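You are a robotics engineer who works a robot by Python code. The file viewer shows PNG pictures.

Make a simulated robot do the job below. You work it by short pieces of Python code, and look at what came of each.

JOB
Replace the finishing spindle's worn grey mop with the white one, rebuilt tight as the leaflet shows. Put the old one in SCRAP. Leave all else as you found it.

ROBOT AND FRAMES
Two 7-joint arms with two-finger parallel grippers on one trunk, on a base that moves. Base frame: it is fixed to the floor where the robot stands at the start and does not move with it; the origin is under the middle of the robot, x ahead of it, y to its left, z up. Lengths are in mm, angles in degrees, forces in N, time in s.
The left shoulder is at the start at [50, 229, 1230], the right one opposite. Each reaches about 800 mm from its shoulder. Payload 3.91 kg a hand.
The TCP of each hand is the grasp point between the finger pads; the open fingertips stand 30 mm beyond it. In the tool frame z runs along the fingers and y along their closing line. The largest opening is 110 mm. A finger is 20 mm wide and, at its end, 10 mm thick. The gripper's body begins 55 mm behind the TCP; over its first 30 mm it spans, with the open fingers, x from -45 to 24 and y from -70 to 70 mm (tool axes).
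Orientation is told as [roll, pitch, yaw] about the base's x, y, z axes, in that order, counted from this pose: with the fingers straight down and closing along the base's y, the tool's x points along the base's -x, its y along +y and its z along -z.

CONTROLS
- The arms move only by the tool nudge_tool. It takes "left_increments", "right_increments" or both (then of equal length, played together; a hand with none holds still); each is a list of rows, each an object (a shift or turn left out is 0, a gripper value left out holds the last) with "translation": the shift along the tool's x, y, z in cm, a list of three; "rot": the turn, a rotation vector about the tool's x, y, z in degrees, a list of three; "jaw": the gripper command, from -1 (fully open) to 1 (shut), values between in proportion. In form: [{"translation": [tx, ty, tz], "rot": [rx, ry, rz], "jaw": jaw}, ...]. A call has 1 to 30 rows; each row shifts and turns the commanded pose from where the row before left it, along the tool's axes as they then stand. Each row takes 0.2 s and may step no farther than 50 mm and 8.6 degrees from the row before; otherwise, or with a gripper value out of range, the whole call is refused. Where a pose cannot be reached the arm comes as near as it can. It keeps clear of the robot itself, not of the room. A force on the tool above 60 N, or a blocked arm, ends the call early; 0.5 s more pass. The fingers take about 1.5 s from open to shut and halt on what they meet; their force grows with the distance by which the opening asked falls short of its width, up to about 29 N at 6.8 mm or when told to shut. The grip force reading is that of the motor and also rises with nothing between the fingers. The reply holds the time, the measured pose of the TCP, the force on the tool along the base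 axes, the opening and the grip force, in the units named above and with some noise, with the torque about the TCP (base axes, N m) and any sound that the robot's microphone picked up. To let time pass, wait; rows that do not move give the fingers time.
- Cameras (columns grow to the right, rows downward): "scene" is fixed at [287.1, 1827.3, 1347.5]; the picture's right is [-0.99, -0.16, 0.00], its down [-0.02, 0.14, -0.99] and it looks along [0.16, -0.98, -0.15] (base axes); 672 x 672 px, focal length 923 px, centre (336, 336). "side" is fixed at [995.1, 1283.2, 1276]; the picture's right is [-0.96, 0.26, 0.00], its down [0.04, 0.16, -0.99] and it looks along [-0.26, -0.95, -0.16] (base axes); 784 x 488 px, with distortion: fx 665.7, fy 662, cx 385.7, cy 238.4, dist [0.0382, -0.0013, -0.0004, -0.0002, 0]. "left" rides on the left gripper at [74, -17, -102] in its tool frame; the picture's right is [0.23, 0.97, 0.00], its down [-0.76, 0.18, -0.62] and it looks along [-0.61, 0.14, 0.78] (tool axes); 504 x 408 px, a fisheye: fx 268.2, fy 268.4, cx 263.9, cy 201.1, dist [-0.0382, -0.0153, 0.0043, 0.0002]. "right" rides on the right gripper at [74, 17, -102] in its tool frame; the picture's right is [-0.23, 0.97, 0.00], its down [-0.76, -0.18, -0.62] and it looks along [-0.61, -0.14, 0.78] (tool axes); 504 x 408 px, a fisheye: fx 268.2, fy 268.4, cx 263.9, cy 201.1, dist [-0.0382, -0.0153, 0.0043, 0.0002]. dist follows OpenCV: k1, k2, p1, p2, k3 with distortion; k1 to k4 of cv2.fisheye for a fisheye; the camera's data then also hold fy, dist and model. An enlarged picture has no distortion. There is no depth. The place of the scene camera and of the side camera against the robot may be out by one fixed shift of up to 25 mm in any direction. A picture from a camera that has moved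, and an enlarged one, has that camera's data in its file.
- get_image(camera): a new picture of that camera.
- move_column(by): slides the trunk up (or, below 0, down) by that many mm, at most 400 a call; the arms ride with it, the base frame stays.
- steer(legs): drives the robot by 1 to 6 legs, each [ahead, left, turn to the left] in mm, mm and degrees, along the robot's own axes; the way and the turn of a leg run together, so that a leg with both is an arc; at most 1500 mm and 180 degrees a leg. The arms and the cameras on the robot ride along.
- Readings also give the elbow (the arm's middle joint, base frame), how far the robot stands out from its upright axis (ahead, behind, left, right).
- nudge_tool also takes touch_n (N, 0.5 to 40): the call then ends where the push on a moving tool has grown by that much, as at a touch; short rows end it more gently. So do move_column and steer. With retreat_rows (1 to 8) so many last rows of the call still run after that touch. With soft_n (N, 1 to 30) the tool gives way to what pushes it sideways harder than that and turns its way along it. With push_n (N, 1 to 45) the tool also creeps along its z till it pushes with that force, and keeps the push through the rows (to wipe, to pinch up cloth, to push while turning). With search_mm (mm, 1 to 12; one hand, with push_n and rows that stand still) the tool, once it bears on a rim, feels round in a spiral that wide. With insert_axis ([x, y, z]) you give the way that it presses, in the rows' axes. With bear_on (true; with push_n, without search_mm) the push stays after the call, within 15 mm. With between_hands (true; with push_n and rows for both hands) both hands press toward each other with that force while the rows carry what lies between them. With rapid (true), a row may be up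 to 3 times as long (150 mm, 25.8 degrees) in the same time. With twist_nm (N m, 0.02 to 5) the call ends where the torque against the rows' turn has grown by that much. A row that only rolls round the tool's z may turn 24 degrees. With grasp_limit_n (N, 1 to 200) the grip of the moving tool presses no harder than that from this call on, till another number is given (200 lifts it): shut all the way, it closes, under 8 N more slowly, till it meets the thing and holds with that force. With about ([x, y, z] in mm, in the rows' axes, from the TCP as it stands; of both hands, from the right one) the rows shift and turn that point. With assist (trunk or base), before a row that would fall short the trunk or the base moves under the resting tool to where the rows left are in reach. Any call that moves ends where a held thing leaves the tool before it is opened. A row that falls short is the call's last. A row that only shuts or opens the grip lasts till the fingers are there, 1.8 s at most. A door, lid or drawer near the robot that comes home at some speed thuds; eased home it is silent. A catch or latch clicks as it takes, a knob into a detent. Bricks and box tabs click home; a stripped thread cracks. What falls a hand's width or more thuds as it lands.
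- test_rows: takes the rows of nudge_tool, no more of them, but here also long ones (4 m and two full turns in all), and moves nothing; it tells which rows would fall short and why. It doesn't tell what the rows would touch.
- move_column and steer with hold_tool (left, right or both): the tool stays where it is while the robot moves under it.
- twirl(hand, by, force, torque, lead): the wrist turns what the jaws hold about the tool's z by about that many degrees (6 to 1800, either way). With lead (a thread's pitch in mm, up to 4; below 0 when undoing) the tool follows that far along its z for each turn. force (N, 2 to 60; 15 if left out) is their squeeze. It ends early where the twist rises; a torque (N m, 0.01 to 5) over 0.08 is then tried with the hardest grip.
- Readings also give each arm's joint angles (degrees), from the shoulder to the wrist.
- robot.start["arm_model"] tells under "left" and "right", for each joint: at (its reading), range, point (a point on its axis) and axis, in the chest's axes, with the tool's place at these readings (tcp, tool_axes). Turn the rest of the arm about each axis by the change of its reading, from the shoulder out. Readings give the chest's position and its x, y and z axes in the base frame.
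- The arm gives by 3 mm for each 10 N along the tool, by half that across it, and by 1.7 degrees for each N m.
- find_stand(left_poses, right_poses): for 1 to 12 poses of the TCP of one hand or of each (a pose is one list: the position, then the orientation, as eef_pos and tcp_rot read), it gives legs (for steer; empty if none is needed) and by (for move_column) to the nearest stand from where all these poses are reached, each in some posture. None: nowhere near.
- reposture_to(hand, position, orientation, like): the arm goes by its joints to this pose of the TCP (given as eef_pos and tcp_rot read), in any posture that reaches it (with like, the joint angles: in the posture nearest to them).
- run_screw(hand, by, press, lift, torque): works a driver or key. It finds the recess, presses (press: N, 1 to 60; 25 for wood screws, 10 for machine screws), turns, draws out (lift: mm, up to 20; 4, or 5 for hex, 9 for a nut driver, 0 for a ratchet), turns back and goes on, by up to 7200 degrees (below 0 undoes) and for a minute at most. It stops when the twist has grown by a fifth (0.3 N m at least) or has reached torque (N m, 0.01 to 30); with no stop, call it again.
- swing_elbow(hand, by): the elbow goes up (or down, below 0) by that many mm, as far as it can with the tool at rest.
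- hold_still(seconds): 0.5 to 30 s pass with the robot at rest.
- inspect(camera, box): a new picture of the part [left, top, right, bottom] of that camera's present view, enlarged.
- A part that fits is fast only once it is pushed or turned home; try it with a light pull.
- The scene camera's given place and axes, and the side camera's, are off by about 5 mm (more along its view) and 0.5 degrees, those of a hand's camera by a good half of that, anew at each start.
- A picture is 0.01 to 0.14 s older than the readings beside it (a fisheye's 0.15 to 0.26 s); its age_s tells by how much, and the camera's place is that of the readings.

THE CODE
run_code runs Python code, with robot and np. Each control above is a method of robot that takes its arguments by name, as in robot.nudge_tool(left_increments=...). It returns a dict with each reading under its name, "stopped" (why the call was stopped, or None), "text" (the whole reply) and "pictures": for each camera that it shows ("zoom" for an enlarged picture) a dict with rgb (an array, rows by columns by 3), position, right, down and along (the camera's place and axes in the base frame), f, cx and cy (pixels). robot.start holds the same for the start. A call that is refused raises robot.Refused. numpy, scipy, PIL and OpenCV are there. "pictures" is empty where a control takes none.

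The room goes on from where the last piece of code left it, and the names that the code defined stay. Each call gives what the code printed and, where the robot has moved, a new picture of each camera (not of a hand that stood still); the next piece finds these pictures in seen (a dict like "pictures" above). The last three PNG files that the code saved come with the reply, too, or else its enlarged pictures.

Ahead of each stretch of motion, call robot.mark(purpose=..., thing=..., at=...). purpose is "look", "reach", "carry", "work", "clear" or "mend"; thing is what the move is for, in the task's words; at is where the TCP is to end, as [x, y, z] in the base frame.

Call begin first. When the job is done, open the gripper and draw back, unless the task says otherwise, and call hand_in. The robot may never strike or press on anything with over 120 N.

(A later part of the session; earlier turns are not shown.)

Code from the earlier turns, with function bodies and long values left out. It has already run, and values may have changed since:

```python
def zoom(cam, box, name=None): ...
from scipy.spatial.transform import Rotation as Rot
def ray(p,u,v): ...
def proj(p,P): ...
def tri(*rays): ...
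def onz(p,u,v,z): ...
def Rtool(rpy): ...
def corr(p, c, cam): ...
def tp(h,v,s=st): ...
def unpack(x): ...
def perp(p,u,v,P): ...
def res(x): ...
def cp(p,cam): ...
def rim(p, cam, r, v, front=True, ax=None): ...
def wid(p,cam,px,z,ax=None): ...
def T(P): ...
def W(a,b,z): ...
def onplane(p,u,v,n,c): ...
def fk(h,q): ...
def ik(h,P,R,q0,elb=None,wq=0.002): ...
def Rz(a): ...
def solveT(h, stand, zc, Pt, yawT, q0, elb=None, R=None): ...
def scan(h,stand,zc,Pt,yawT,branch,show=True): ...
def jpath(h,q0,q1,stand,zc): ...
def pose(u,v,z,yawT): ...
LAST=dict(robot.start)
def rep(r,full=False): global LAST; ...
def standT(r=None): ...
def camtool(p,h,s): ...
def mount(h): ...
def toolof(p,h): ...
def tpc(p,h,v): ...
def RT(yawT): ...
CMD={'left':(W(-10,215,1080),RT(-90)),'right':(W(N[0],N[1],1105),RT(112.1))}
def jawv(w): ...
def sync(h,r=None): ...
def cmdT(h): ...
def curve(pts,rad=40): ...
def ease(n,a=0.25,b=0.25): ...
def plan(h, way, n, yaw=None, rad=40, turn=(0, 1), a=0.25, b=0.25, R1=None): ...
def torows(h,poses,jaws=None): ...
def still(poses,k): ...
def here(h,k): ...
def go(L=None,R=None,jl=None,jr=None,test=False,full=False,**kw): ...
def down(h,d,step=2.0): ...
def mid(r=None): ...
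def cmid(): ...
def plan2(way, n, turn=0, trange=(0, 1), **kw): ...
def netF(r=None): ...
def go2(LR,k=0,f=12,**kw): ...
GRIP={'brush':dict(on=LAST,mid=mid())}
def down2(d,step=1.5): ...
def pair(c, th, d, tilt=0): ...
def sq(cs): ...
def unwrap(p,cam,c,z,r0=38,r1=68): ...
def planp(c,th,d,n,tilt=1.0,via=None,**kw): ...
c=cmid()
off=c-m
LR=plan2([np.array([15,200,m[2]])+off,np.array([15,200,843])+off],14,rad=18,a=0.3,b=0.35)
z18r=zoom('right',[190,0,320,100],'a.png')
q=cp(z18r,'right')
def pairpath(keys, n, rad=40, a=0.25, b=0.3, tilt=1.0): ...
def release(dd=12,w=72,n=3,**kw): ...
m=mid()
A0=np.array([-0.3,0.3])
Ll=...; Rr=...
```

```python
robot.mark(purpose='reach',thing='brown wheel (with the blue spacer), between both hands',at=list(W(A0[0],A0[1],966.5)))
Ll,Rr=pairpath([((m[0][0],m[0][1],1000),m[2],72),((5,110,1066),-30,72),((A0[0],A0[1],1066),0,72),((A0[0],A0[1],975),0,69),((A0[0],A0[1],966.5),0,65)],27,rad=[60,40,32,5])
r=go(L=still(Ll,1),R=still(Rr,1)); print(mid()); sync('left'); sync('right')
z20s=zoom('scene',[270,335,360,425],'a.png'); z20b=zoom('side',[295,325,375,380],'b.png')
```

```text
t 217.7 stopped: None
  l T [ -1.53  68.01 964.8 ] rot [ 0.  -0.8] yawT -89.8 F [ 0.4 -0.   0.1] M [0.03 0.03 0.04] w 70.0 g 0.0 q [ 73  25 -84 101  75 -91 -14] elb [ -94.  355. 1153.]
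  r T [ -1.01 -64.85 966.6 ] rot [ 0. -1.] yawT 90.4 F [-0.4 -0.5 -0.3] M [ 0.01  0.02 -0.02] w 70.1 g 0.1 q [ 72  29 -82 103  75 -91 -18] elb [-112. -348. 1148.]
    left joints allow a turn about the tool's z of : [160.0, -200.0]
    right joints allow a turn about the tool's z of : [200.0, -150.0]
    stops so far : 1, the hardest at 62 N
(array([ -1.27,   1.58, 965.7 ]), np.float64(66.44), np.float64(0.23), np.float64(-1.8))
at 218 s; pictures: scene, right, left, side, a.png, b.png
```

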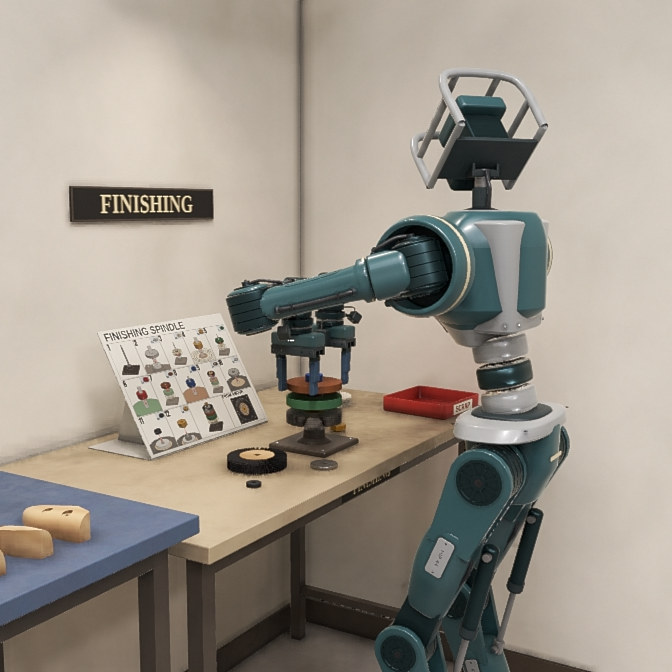

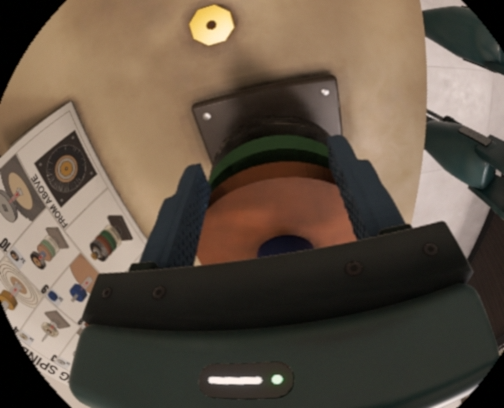

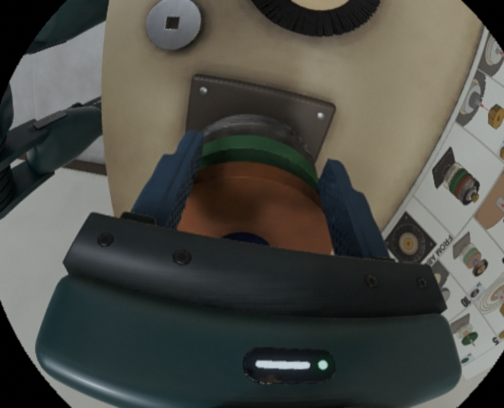

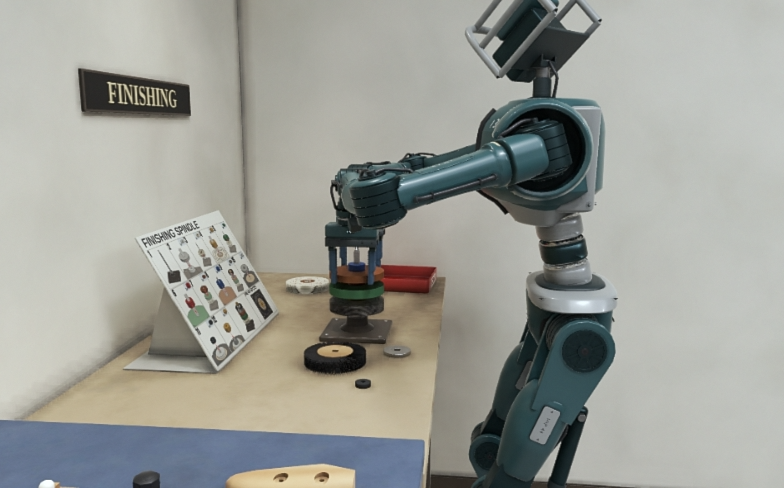

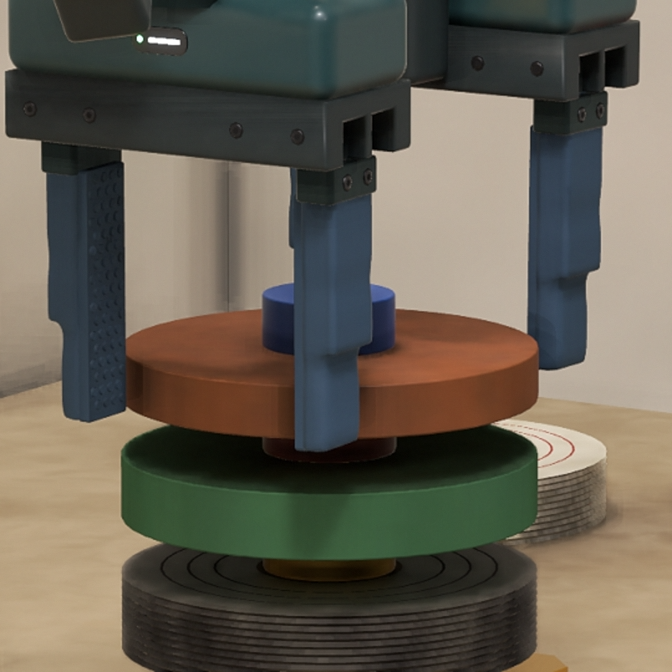

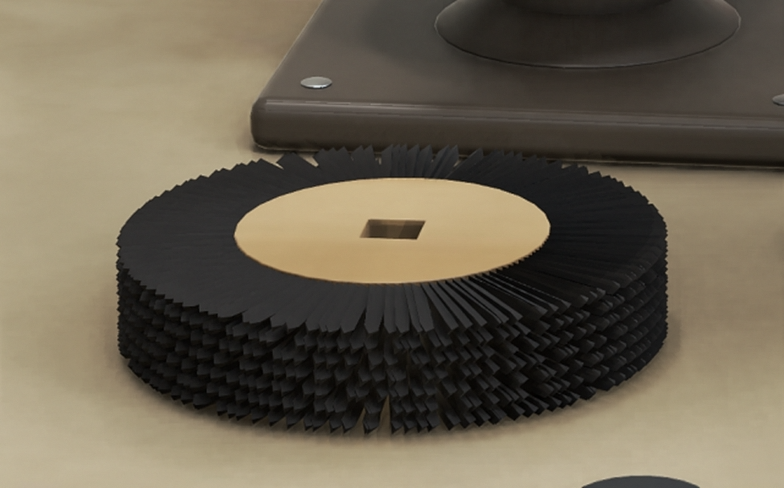

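```python
def squeeze(c,th,d=62.0,f=26,k=6):
    Ll,Rr=planp(c,th,d,2)
    r=go(L=Ll,R=Rr)
    if r['stopped']: return r
    return go2((here('left',k),here('right',k)),f=f)
r=squeeze((A0[0],A0[1],968),0)
z21s=zoom('scene',[270,335,360,425],'a.png')
```

```text
t 218.5 stopped: None
  l T [ -0.05  61.71 968.6 ] rot [ 0.1 -0.8] yawT -90.0 F [-0.7  0.9  0. ] M [ 0.06  0.07 -0.05] w 70.1 g 0.2 q [ 74  24 -84 100  75 -92 -14] elb [ -88.  350. 1151.]
  r T [  0.43 -62.   969.  ] rot [ 0.  -0.9] yawT 89.9 F [-0.3 -1.2 -0.9] M [-0.03 -0.    0.05] w 70.0 g 0.3 q [ 72  29 -82 103  75 -92 -17] elb [-109. -344. 1151.]
    left joints allow a turn about the tool's z of : [160.0, -200.0]
    right joints allow a turn about the tool's z of : [200.0, -150.0]
    stops so far : 1, the hardest at 62 N
t 219.8 stopped: None
  l T [  0.92  60.91 967.8 ] rot [-0.2  0.8] yawT -90.4 F [-1.9 25.2  0.7] M [ 0.51  0.14 -0.37] w 70.2 g 0.9 q [ 74  23 -84  99  75 -93 -14] elb [ -91.  343. 1154.]
  r T [  0.51 -60.89 967.9 ] rot [0.1 0.8] yawT 90.2 F [ -3.4 -26.3   1.6] M [-0.53  0.05  0.41] w 70.6 g 0.8 q [ 73  27 -83 102  75 -93 -17] elb [-103. -340. 1153.]
    left_mean force : [6.29, 19.3, 0.97]
    right_mean force : [-8.91, -18.46, 1.39]
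    left joints allow a turn about the tool's z of : [160.0, -150.0]
    right joints allow a turn about the tool's z of : [200.0, -150.0]
    stops so far : 1, the hardest at 62 N
  mid (array([  0.72,   0.01, 967.85]), np.float64(60.9), np.float64(-0.19), np.float64(-0.1)) F (array([-1.4, 20.2,  1. ]), array([ -1.3, -20.5,   1.4]), array([-2.7, -0.2,  2.4]))
at 220 s; pictures: scene, right, left, side, a.png
```

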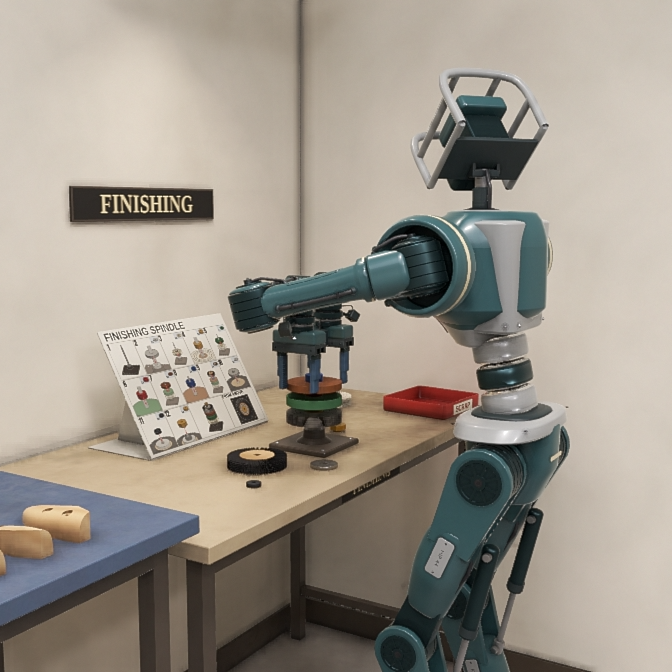

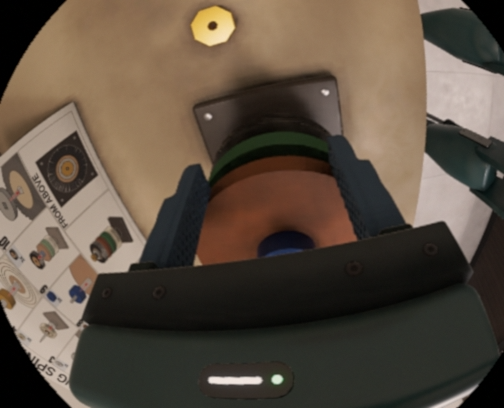

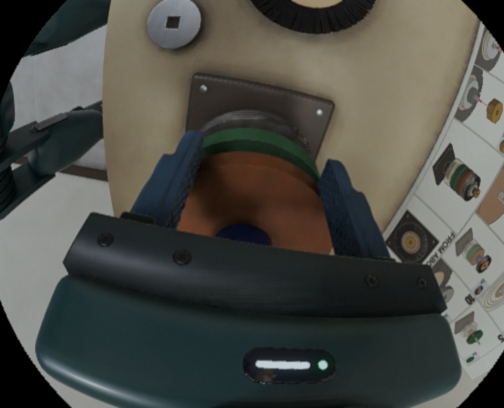

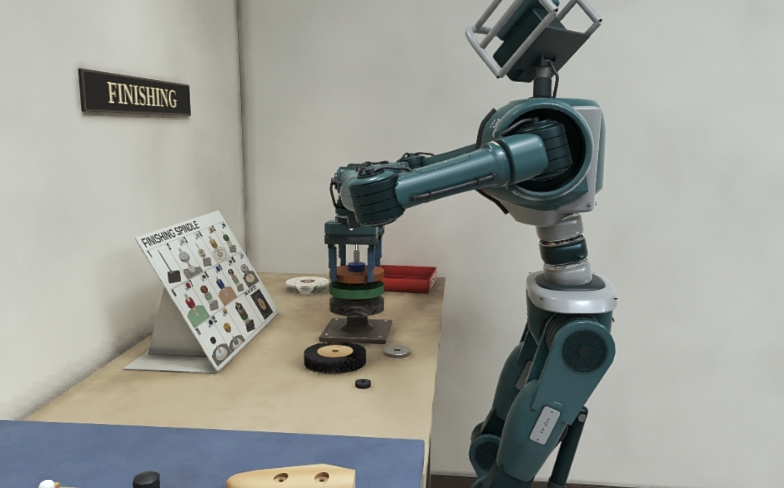

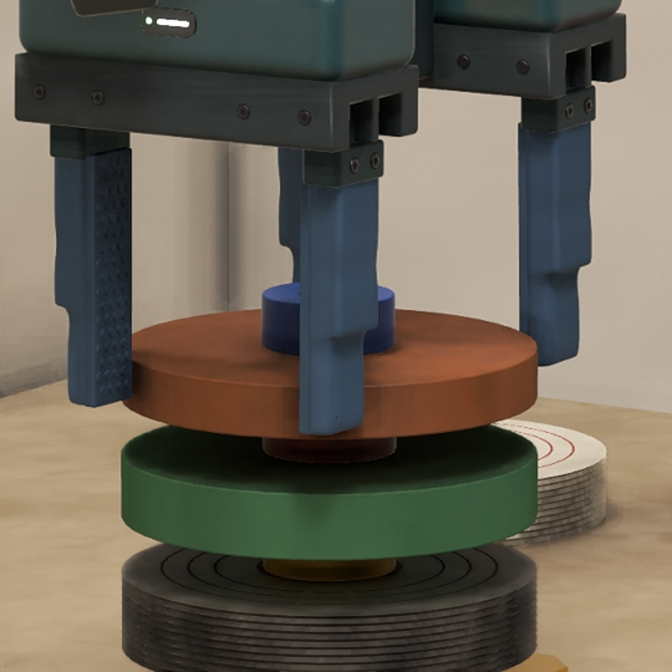

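```python
GRIP['brown']=dict(on=LAST,mid=mid())
robot.mark(purpose='carry',thing='brown wheel with the blue spacer to the table',at=list(W(-125,-160,834)))
c=cmid()
LR=plan2([(c[0]-1.5,c[1],c[2]+6),(c[0]-2.2,c[1],c[2]+111)],14,rad=2,a=0.35,b=0.25)
r=go2(LR,k=1,f=26,jl={0:0},jr={0:0},grasp_limit_n=10)
z22s=zoom('scene',[270,300,360,390],'a.png'); z22d=zoom('side',[310,200,400,290],'b.png')
```

```text
t 223.0 stopped: None
  l T [  -0.6    59.87 1079.4 ] rot [-0.3  0.7] yawT -90.3 F [ 0.8 25.6 -1.4] M [ 0.61  0.03 -0.42] w 70.1 g 8.1 q [  83   22  -76  101   86 -104  -12] elb [ -79.  344. 1206.]
  r T [  -1.43  -61.14 1078.9 ] rot [0.1 0.9] yawT 90.1 F [ -0.  -26.   -1.7] M [-0.56 -0.01  0.46] w 70.2 g 8.6 q [  82   26  -74  104   86 -104  -14] elb [ -92. -336. 1199.]
    left joints allow a turn about the tool's z of : [160.0, -180.0]
    right joints allow a turn about the tool's z of : [180.0, -150.0]
    stops so far : 1, the hardest at 62 N
  mid (array([  -1.02,   -0.64, 1079.15]), np.float64(60.5), np.float64(-0.4), np.float64(0.5)) F (array([ 0.8, 25.6, -1.4]), array([ -0. , -26. ,  -1.7]), array([ 0.8, -0.4, -3.1]))
at 225 s; pictures: scene, right, left, side, a.png, b.png
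```

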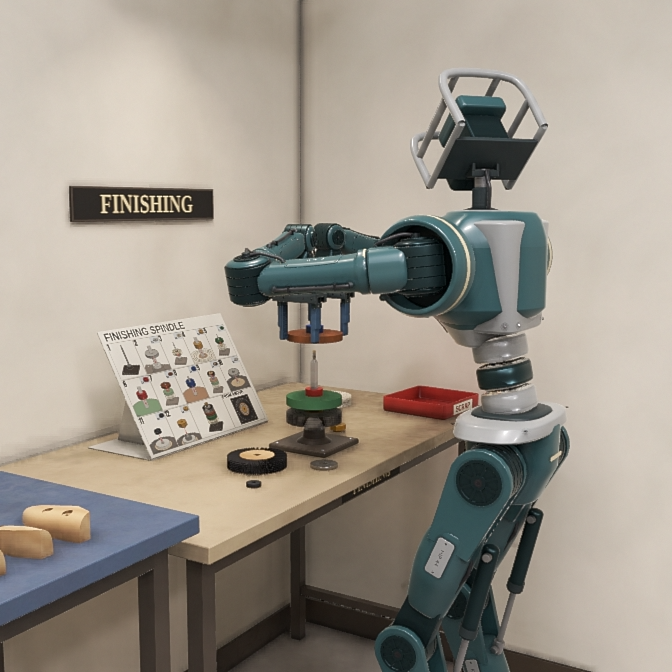

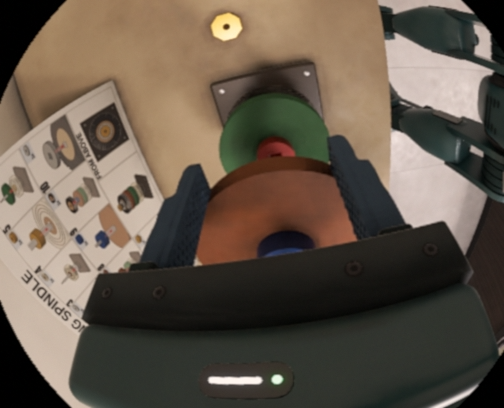

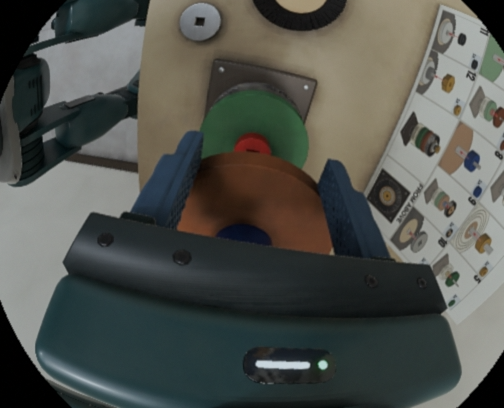

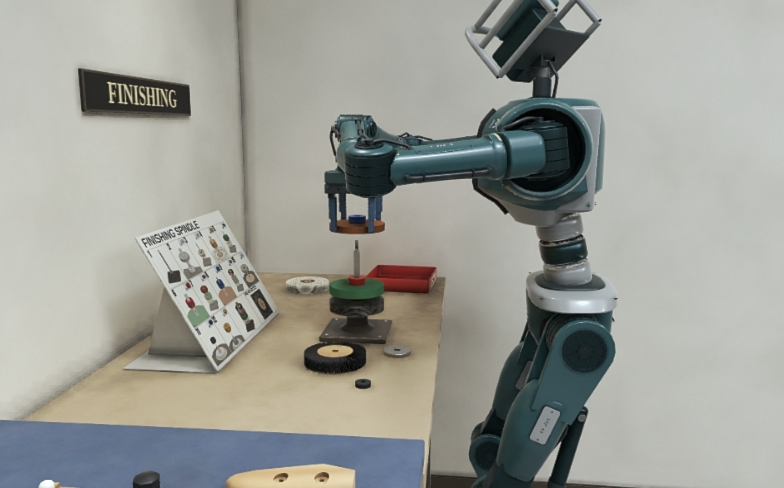

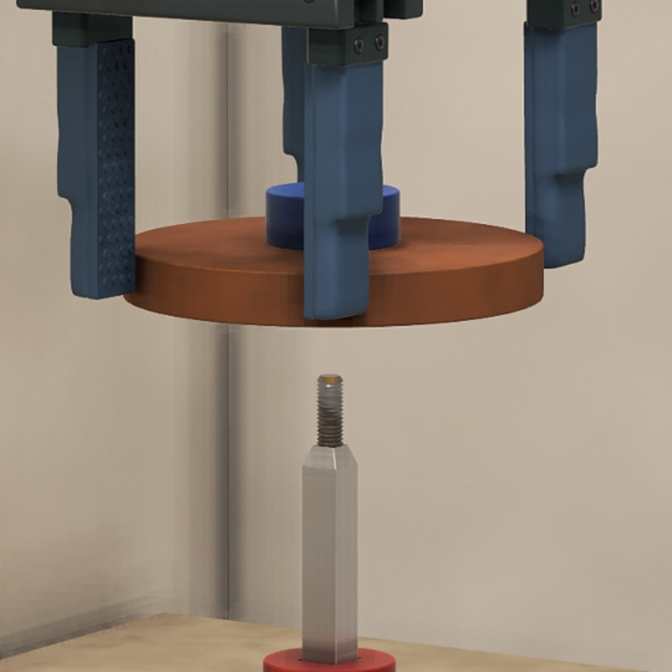

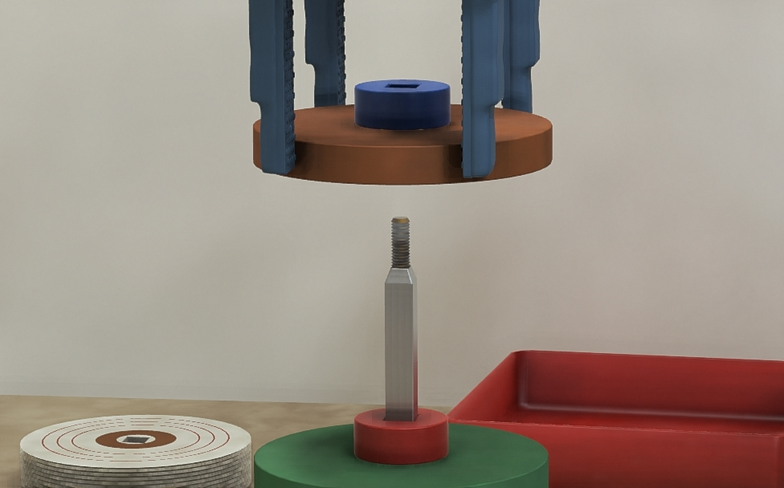

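```python
GRIP['brown']['up']=LAST
def drive(leg,**kw):
    a=LAST; r=robot.steer(legs=leg if isinstance(leg[0],(list,tuple)) else [leg],**kw); rep(r)
    # the commanded poses ride with the chest
    Ra=np.array(a['chest axes']); Rb=np.array(r['chest axes'])
    def hd(R): return np.degrees(np.arctan2(R[0][1],R[0][0]))
    dR=Rz(hd(Rb)-hd(Ra)); pa=np.array(a['chest position']); pb=np.array(r['chest position'])
    for h in CMD: CMD[h]=(pb+dR@(CMD[h][0]-pa),dR@CMD[h][1])
    print('  stand',standT(),'chest',T(pb),'mid',mid(),'cmid',cmid(),'F',netF()); return r
r=drive([0,-160,0])
z23d=zoom('side',[310,200,400,290],'b.png')
```

```text
t 228.4 stopped: None
  l T [  -1.72  -99.25 1078.8 ] rot [-0.3  0.8] yawT -90.3 F [-0.8 25.7 -1.9] M [ 0.6   0.03 -0.47] w 70.0 g 8.1 q [  83   22  -76  101   86 -104  -12] elb [ -79.  183. 1201.]
  r T [  -3.05 -221.42 1078.5 ] rot [0.1 0.8] yawT 90.1 F [ -0.5 -27.5  -1.3] M [-0.58 -0.06  0.45] w 70.2 g 8.7 q [  82   26  -74  104   86 -104  -15] elb [ -93. -494. 1202.]
    stops so far : 1, the hardest at 62 N
  stand (np.float64(-423.0), np.float64(-145.3), -0.4) chest [-424.84 -143.27 1232.  ] mid (array([  -2.38, -160.33, 1078.65]), np.float64(61.09), np.float64(-0.62), np.float64(0.3)) cmid [  -2.31 -160.48 1078.2 ] F (array([-0.8, 25.7, -1.9]), array([ -0.5, -27.5,  -1.3]), array([-1.3, -1.8, -3.2]))
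at 229 s; pictures: scene, right, left, side, b.png
```

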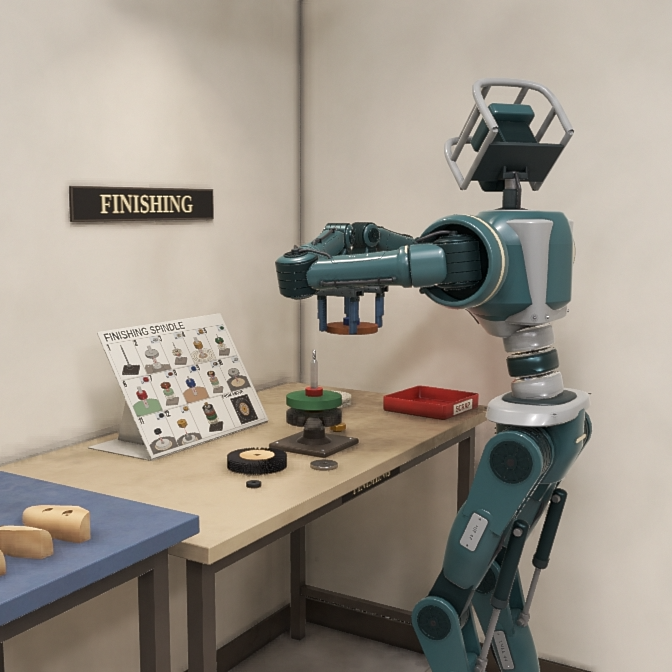

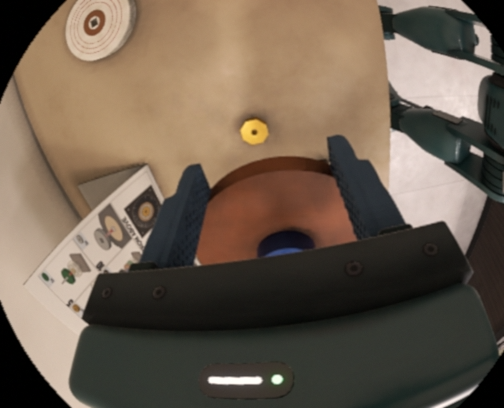

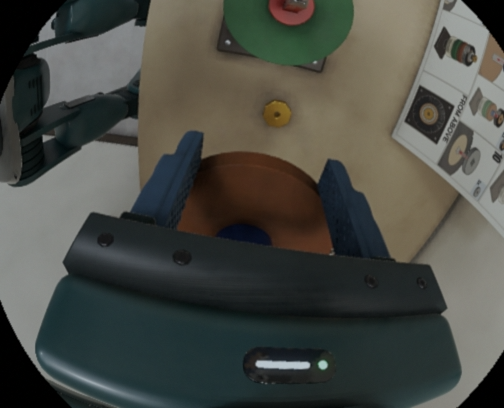

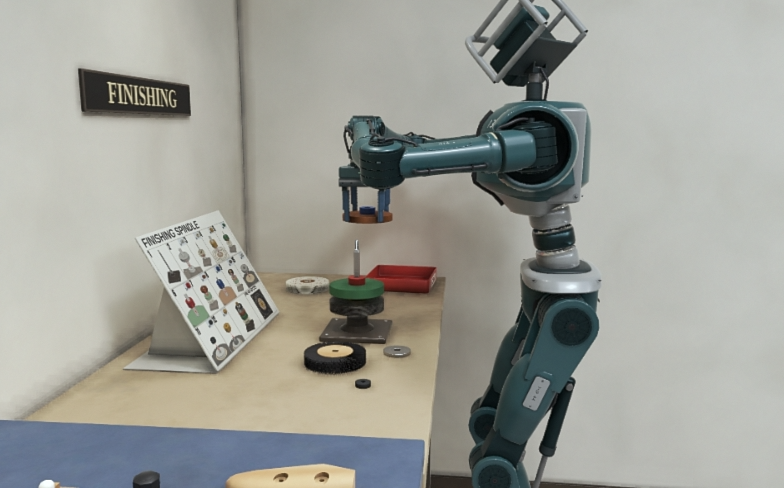

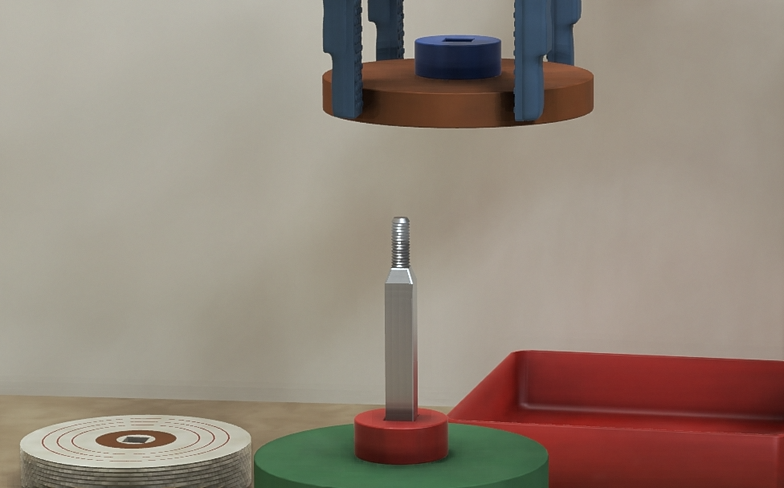

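```python
c=cmid()
LR=plan2([(-125,c[1],930),(-125,c[1],841)],24,rad=60,a=0.25,b=0.3)
t=go(L=LR[0],R=LR[1],test=True)
if 'every row' in t['text']:
    r=go2(LR,f=26)
z24s=zoom('scene',[335,395,425,485],'a.png')
```

```text
test: every row is in reach
t 236.8 stopped: None
  l T [-125.95  -99.5   840.  ] rot [-0.2  0.9] yawT -90.3 F [ 0.8 24.8 -0.6] M [ 0.55  0.04 -0.35] w 70.0 g 8.1 q [ 57  25 -97 112  55 -84   2] elb [-132.  193. 1076.]
  r T [-124.87 -221.24  840.  ] rot [0.2 1.3] yawT 90.1 F [ -0.7 -25.2  -1.5] M [-0.57 -0.01  0.44] w 70.2 g 8.4 q [ 56  30 -95 116  54 -85  -2] elb [-150. -512. 1074.]
    left joints allow a turn about the tool's z of : [170.0, -150.0]
    right joints allow a turn about the tool's z of : [150.0, -170.0]
    stops so far : 1, the hardest at 62 N
  mid (array([-125.41, -160.37,  840.  ]), np.float64(60.87), np.float64(0.51), np.float64(0.0)) F (array([ 0.8, 24.8, -0.6]), array([ -0.7, -25.2,  -1.5]), array([ 0.2, -0.4, -2.1]))
at 238 s; pictures: scene, right, left, side, a.png
```

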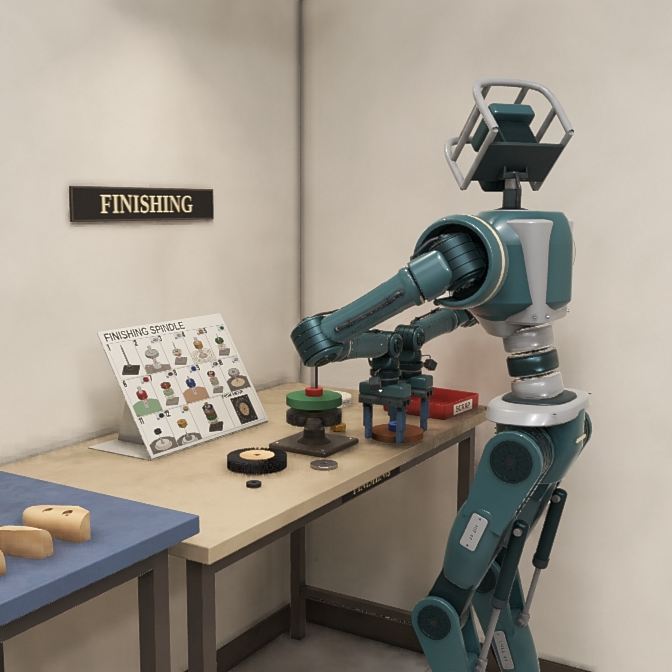

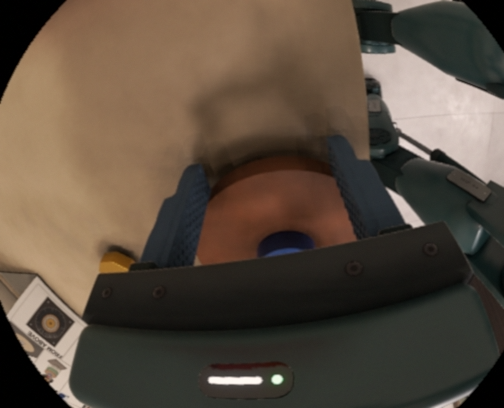

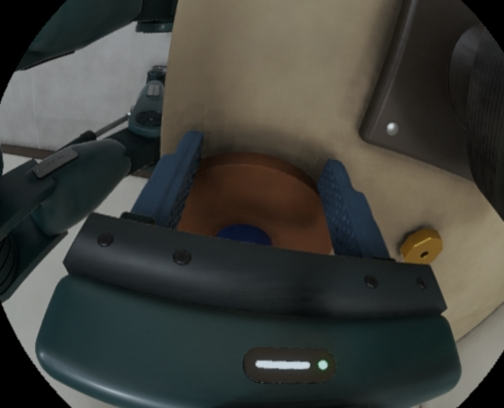

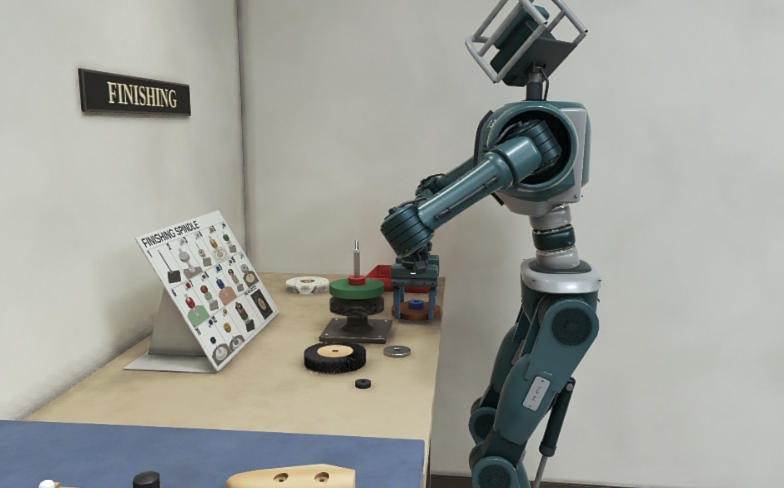

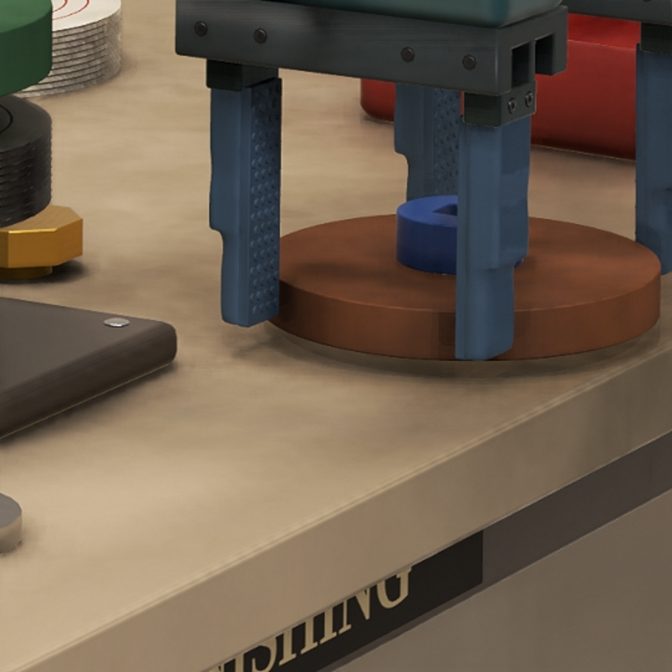

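```python
r=go2(down2(9,1.5),f=26,touch_n=4)
GRIP['brown']['set']=mid()
ok = r['stopped'] is None or 'as much as was asked' in r['stopped']
if ok and mid()[1]>58:
    robot.mark(purpose='clear',thing='brown wheel',at=list(W(-125,-160,900)))
    r=release(dd=16,w=70,n=4)
z25s=zoom('scene',[350,395,440,485],'a.png')
m=mid(); A0=np.array([-0.3,-0.3])
Ll,Rr=pairpath([((m[0][0],m[0][1],965),0,72),((-125,A0[1],965),0,75),((A0[0],A0[1],965),0,75),((A0[0],A0[1],940),0,70),((A0[0],A0[1],932),0,65)],25,rad=[70,50,20,4])
for i in range(0,25,2): print(T(Ll[i][0]),T(Rr[i][0]))
t=go(L=Ll,R=Rr,test=True)
```

```text
t 241.2 stopped: stopped in row 6 (right hand): the force on the tool changed by as much as was asked; the commanded pose now lies on the row's line, as far along as the tool got
  l T [-124.04  -99.16  835.6 ] rot [-0.4  1.6] yawT -90.7 F [-0.3  5.9  1.3] M [ 0.11  0.05 -0.04] w 65.8 g 2.2 q [ 57  24 -97 112  55 -85   1] elb [-131.  194. 1071.]
  r T [-124.42 -222.35  834.4 ] rot [0.3 1.9] yawT 90.4 F [ 1.2 -5.6  0.4] M [-0.1   0.03  0.  ] w 65.8 g 3.5 q [ 56  30 -95 114  54 -85  -2] elb [-150. -511. 1073.]
    left joints allow a turn about the tool's z of : [200.0, -220.0]
    right joints allow a turn about the tool's z of : [220.0, -190.0]
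    stops so far : 1, the hardest at 62 N
  mid (array([-124.23, -160.76,  835.  ]), np.float64(61.6), np.float64(-0.18), np.float64(1.2)) F (array([-0.3,  5.9,  1.3]), array([ 1.2, -5.6,  0.4]), array([0.9, 0.4, 1.7]))
t 242.8 stopped: None
  l T [-123.78  -83.84  834.  ] rot [-0.1  0.9] yawT -90.2 F [0.5 0.1 0.3] M [ 0.   -0.05  0.  ] w 69.6 g 0.1 q [ 57  28 -97 114  54 -83   0] elb [-137.  209. 1076.]
  r T [-124.92 -236.8   837.2 ] rot [0.2 1.1] yawT 90.1 F [0.5 0.  0. ] M [ 0.03  0.01 -0.02] w 69.7 g 0.0 q [ 56  33 -95 116  53 -83  -4] elb [-155. -529. 1076.]
    left joints allow a turn about the tool's z of : [190.0, -220.0]
    right joints allow a turn about the tool's z of : [230.0, -190.0]
    stops so far : 1, the hardest at 62 N
(array([-124.35, -160.32,  835.6 ]), np.float64(76.5), np.float64(-0.42), np.float64(-3.2))
[-123.8   -83.92  836.5 ] [-124.91 -236.72  839.67]
[-123.88  -84.58  855.59] [-124.82 -236.06  858.54]
[-124.03  -85.73  889.04] [-124.67 -234.91  891.61]
[-124.22  -81.35  927.97] [-124.52 -228.05  930.09]
[-124.45  -55.56  956.66] [-124.51 -201.28  958.32]
[-124.64  -16.45  964.4 ] [-124.64 -163.09  965.6 ]
[-124.79   24.02  964.63] [-124.79 -124.12  965.37]
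[-112.81   61.55  964.85] [-112.81  -87.97  965.15]
[-76.33  74.65 965.  ] [-76.33 -75.35 965.  ]
[-37.04  74.7  965.  ] [-37.04 -75.3  965.  ]
[ -3.75  73.84 960.71] [ -3.75 -74.44 960.71]
[ -0.3   68.9  939.05] [ -0.3  -69.5  939.05]
[ -0.3  64.7 932. ] [ -0.3 -65.3 932. ]
test: every row is in reach
at 243 s; pictures: scene, right, left, side, a.png
```

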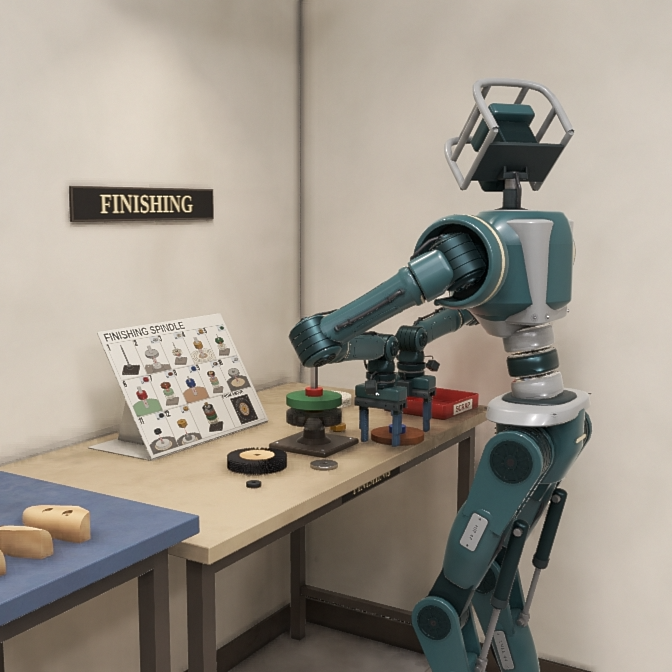

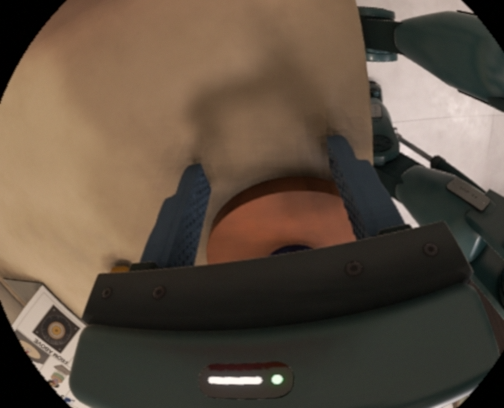

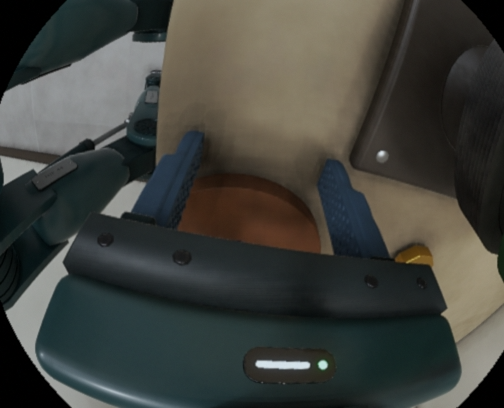

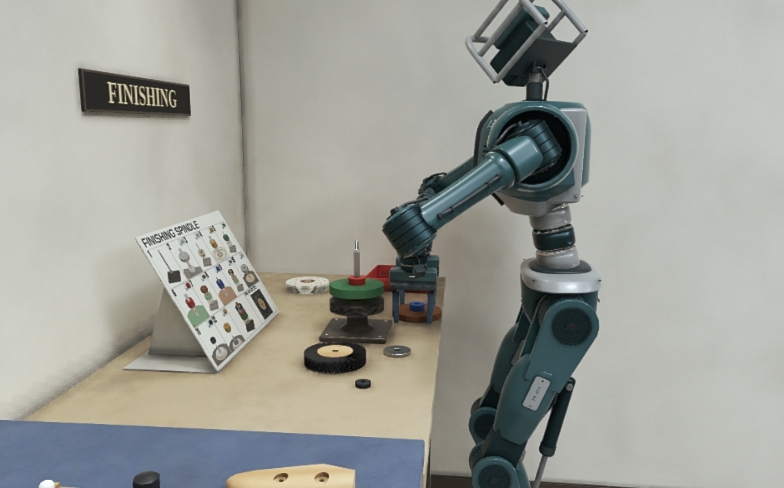

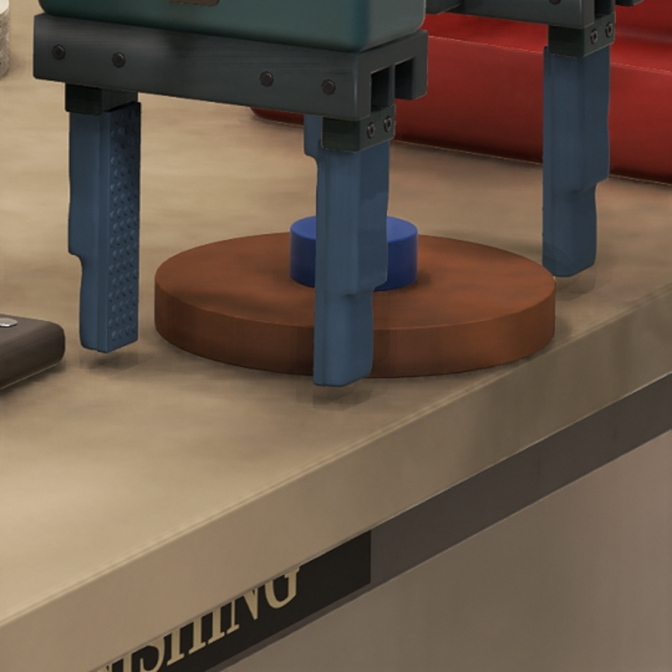

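```python
robot.mark(purpose='reach',thing='green wheel (with the red spacer), between both hands',at=list(W(A0[0],A0[1],932)))
r=go(L=still(Ll,1),R=still(Rr,1)); print(mid()); sync('left'); sync('right')
z26s=zoom('scene',[270,345,360,435],'a.png'); z26b=zoom('scene',[362,405,432,465],'b.png'); z26d=zoom('side',[385,293,449,333],'c.png')
```

```text
t 248.0 stopped: None
  l T [  0.3   62.17 934.8 ] rot [ 0. -1.] yawT -90.2 F [0.4 0.2 0.4] M [ 0.01 -0.02  0.01] w 69.6 g 0.2 q [ 68  50 -83 108  75 -84 -32] elb [-174.  307. 1155.]
  r T [ -0.16 -66.67 929.4 ] rot [ 0.2 -0.6] yawT 90.2 F [-0.1  0.9  0.3] M [-0.01 -0.02 -0.02] w 69.7 g 0.0 q [ 69   0 -84  78  68 -91 -14] elb [ -87. -355. 1122.]
    left joints allow a turn about the tool's z of : [140.0, -210.0]
    right joints allow a turn about the tool's z of : [210.0, -160.0]
    stops so far : 1, the hardest at 62 N
(array([  0.07,  -2.25, 932.1 ]), np.float64(64.48), np.float64(-0.21), np.float64(5.4))
at 248 s; pictures: scene, right, left, side, a.png, b.png, c.png
```

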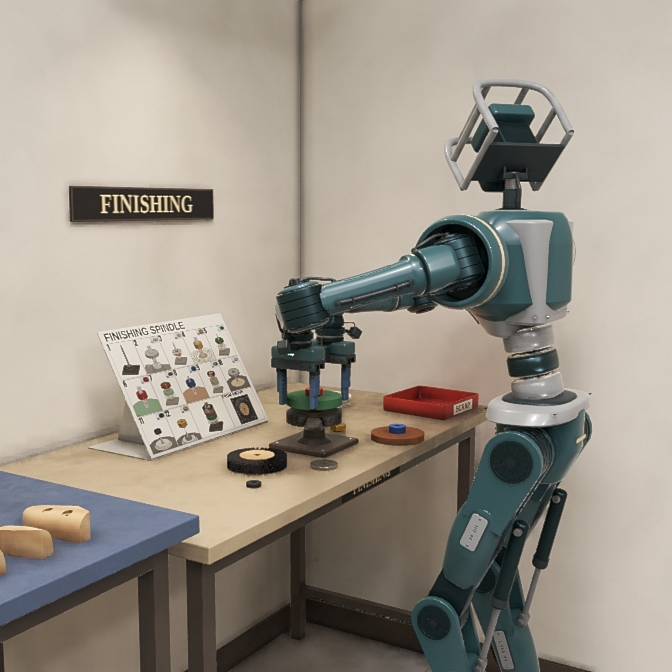

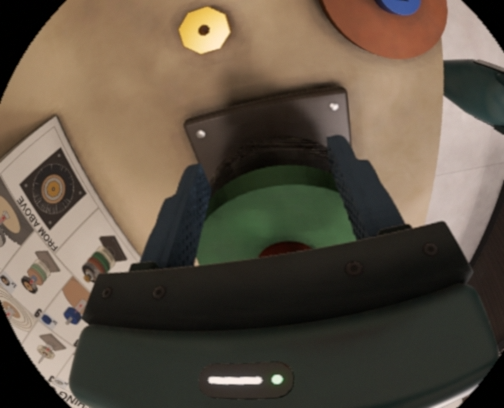

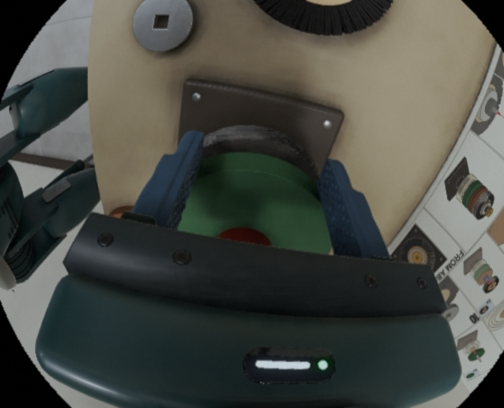

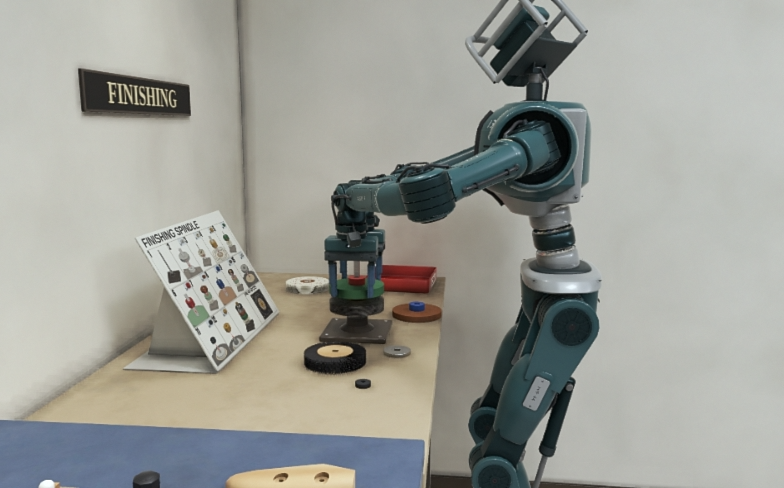

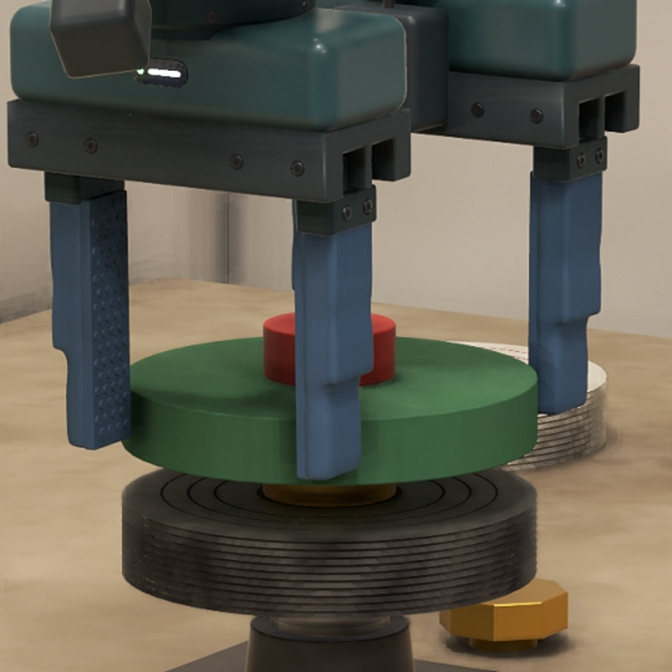

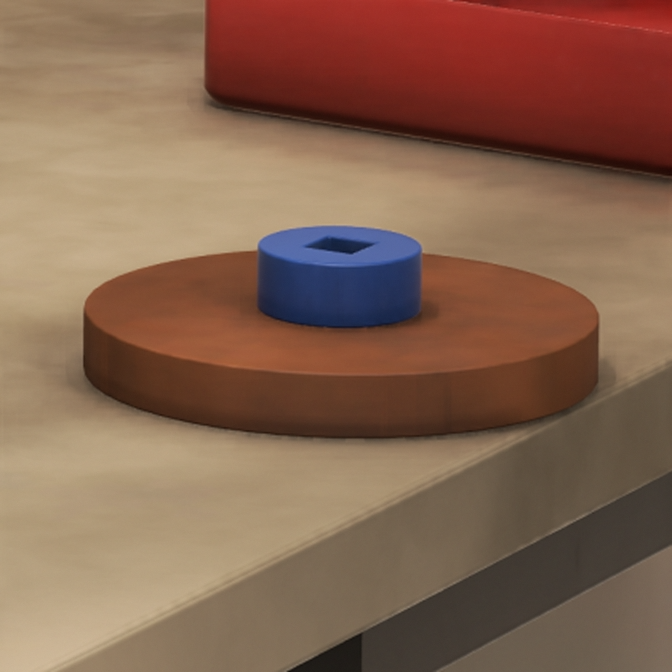

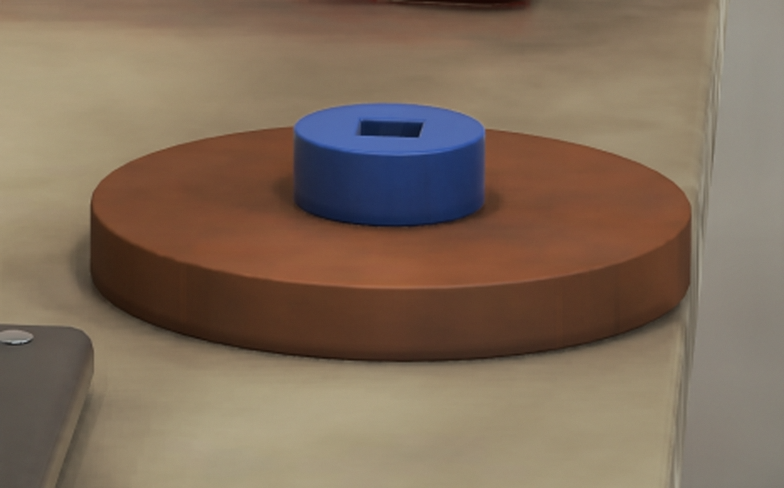

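```python
r=squeeze((-1.0,-0.3,932),0)
```

```text
t 248.6 stopped: None
  l T [ -0.88  63.21 932.1 ] rot [ 0.1 -1. ] yawT -90.2 F [0.7 1.7 0.3] M [ 0.06 -0.03  0.05] w 69.7 g 0.2 q [ 68  50 -83 108  74 -84 -32] elb [-175.  310. 1154.]
  r T [  0.31 -60.65 932.5 ] rot [-0.1 -1.2] yawT 89.6 F [-0.1 -0.9  0.5] M [-0.04  0.03 -0.01] w 70.0 g 0.5 q [ 69   0 -84  78  68 -90 -13] elb [ -87. -355. 1120.]
    left joints allow a turn about the tool's z of : [140.0, -210.0]
    right joints allow a turn about the tool's z of : [210.0, -160.0]
    stops so far : 1, the hardest at 62 N
t 250.0 stopped: None
  l T [ -1.17  62.33 932.6 ] rot [0.  0.6] yawT -89.1 F [-0.2 24.2  3.8] M [0.34 0.01 0.13] w 69.9 g 0.6 q [ 68  50 -84 108  73 -85 -30] elb [-170.  306. 1153.]
  r T [ -0.14 -59.54 932.6 ] rot [0.1 0.5] yawT 89.6 F [ -5.4 -26.7   5.6] M [-0.44  0.    0.26] w 69.9 g 0.2 q [ 69  -2 -84  76  68 -92 -13] elb [ -87. -346. 1124.]
    left_mean force : [7.84, 17.71, 3.7]
    right_mean force : [-11.61, -18.75, 3.94]
    left joints allow a turn about the tool's z of : [140.0, -220.0]
    right joints allow a turn about the tool's z of : [150.0, -160.0]
    stops so far : 1, the hardest at 62 N
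  mid (array([ -0.66,   1.4 , 932.6 ]), np.float64(60.94), np.float64(0.48), np.float64(0.0)) F (array([ 0.6, 19.4,  3.7]), array([ -3.7, -21.7,   3.9]), array([-3.1, -2.4,  7.6]))
at 250 s; pictures: scene, right, side
```

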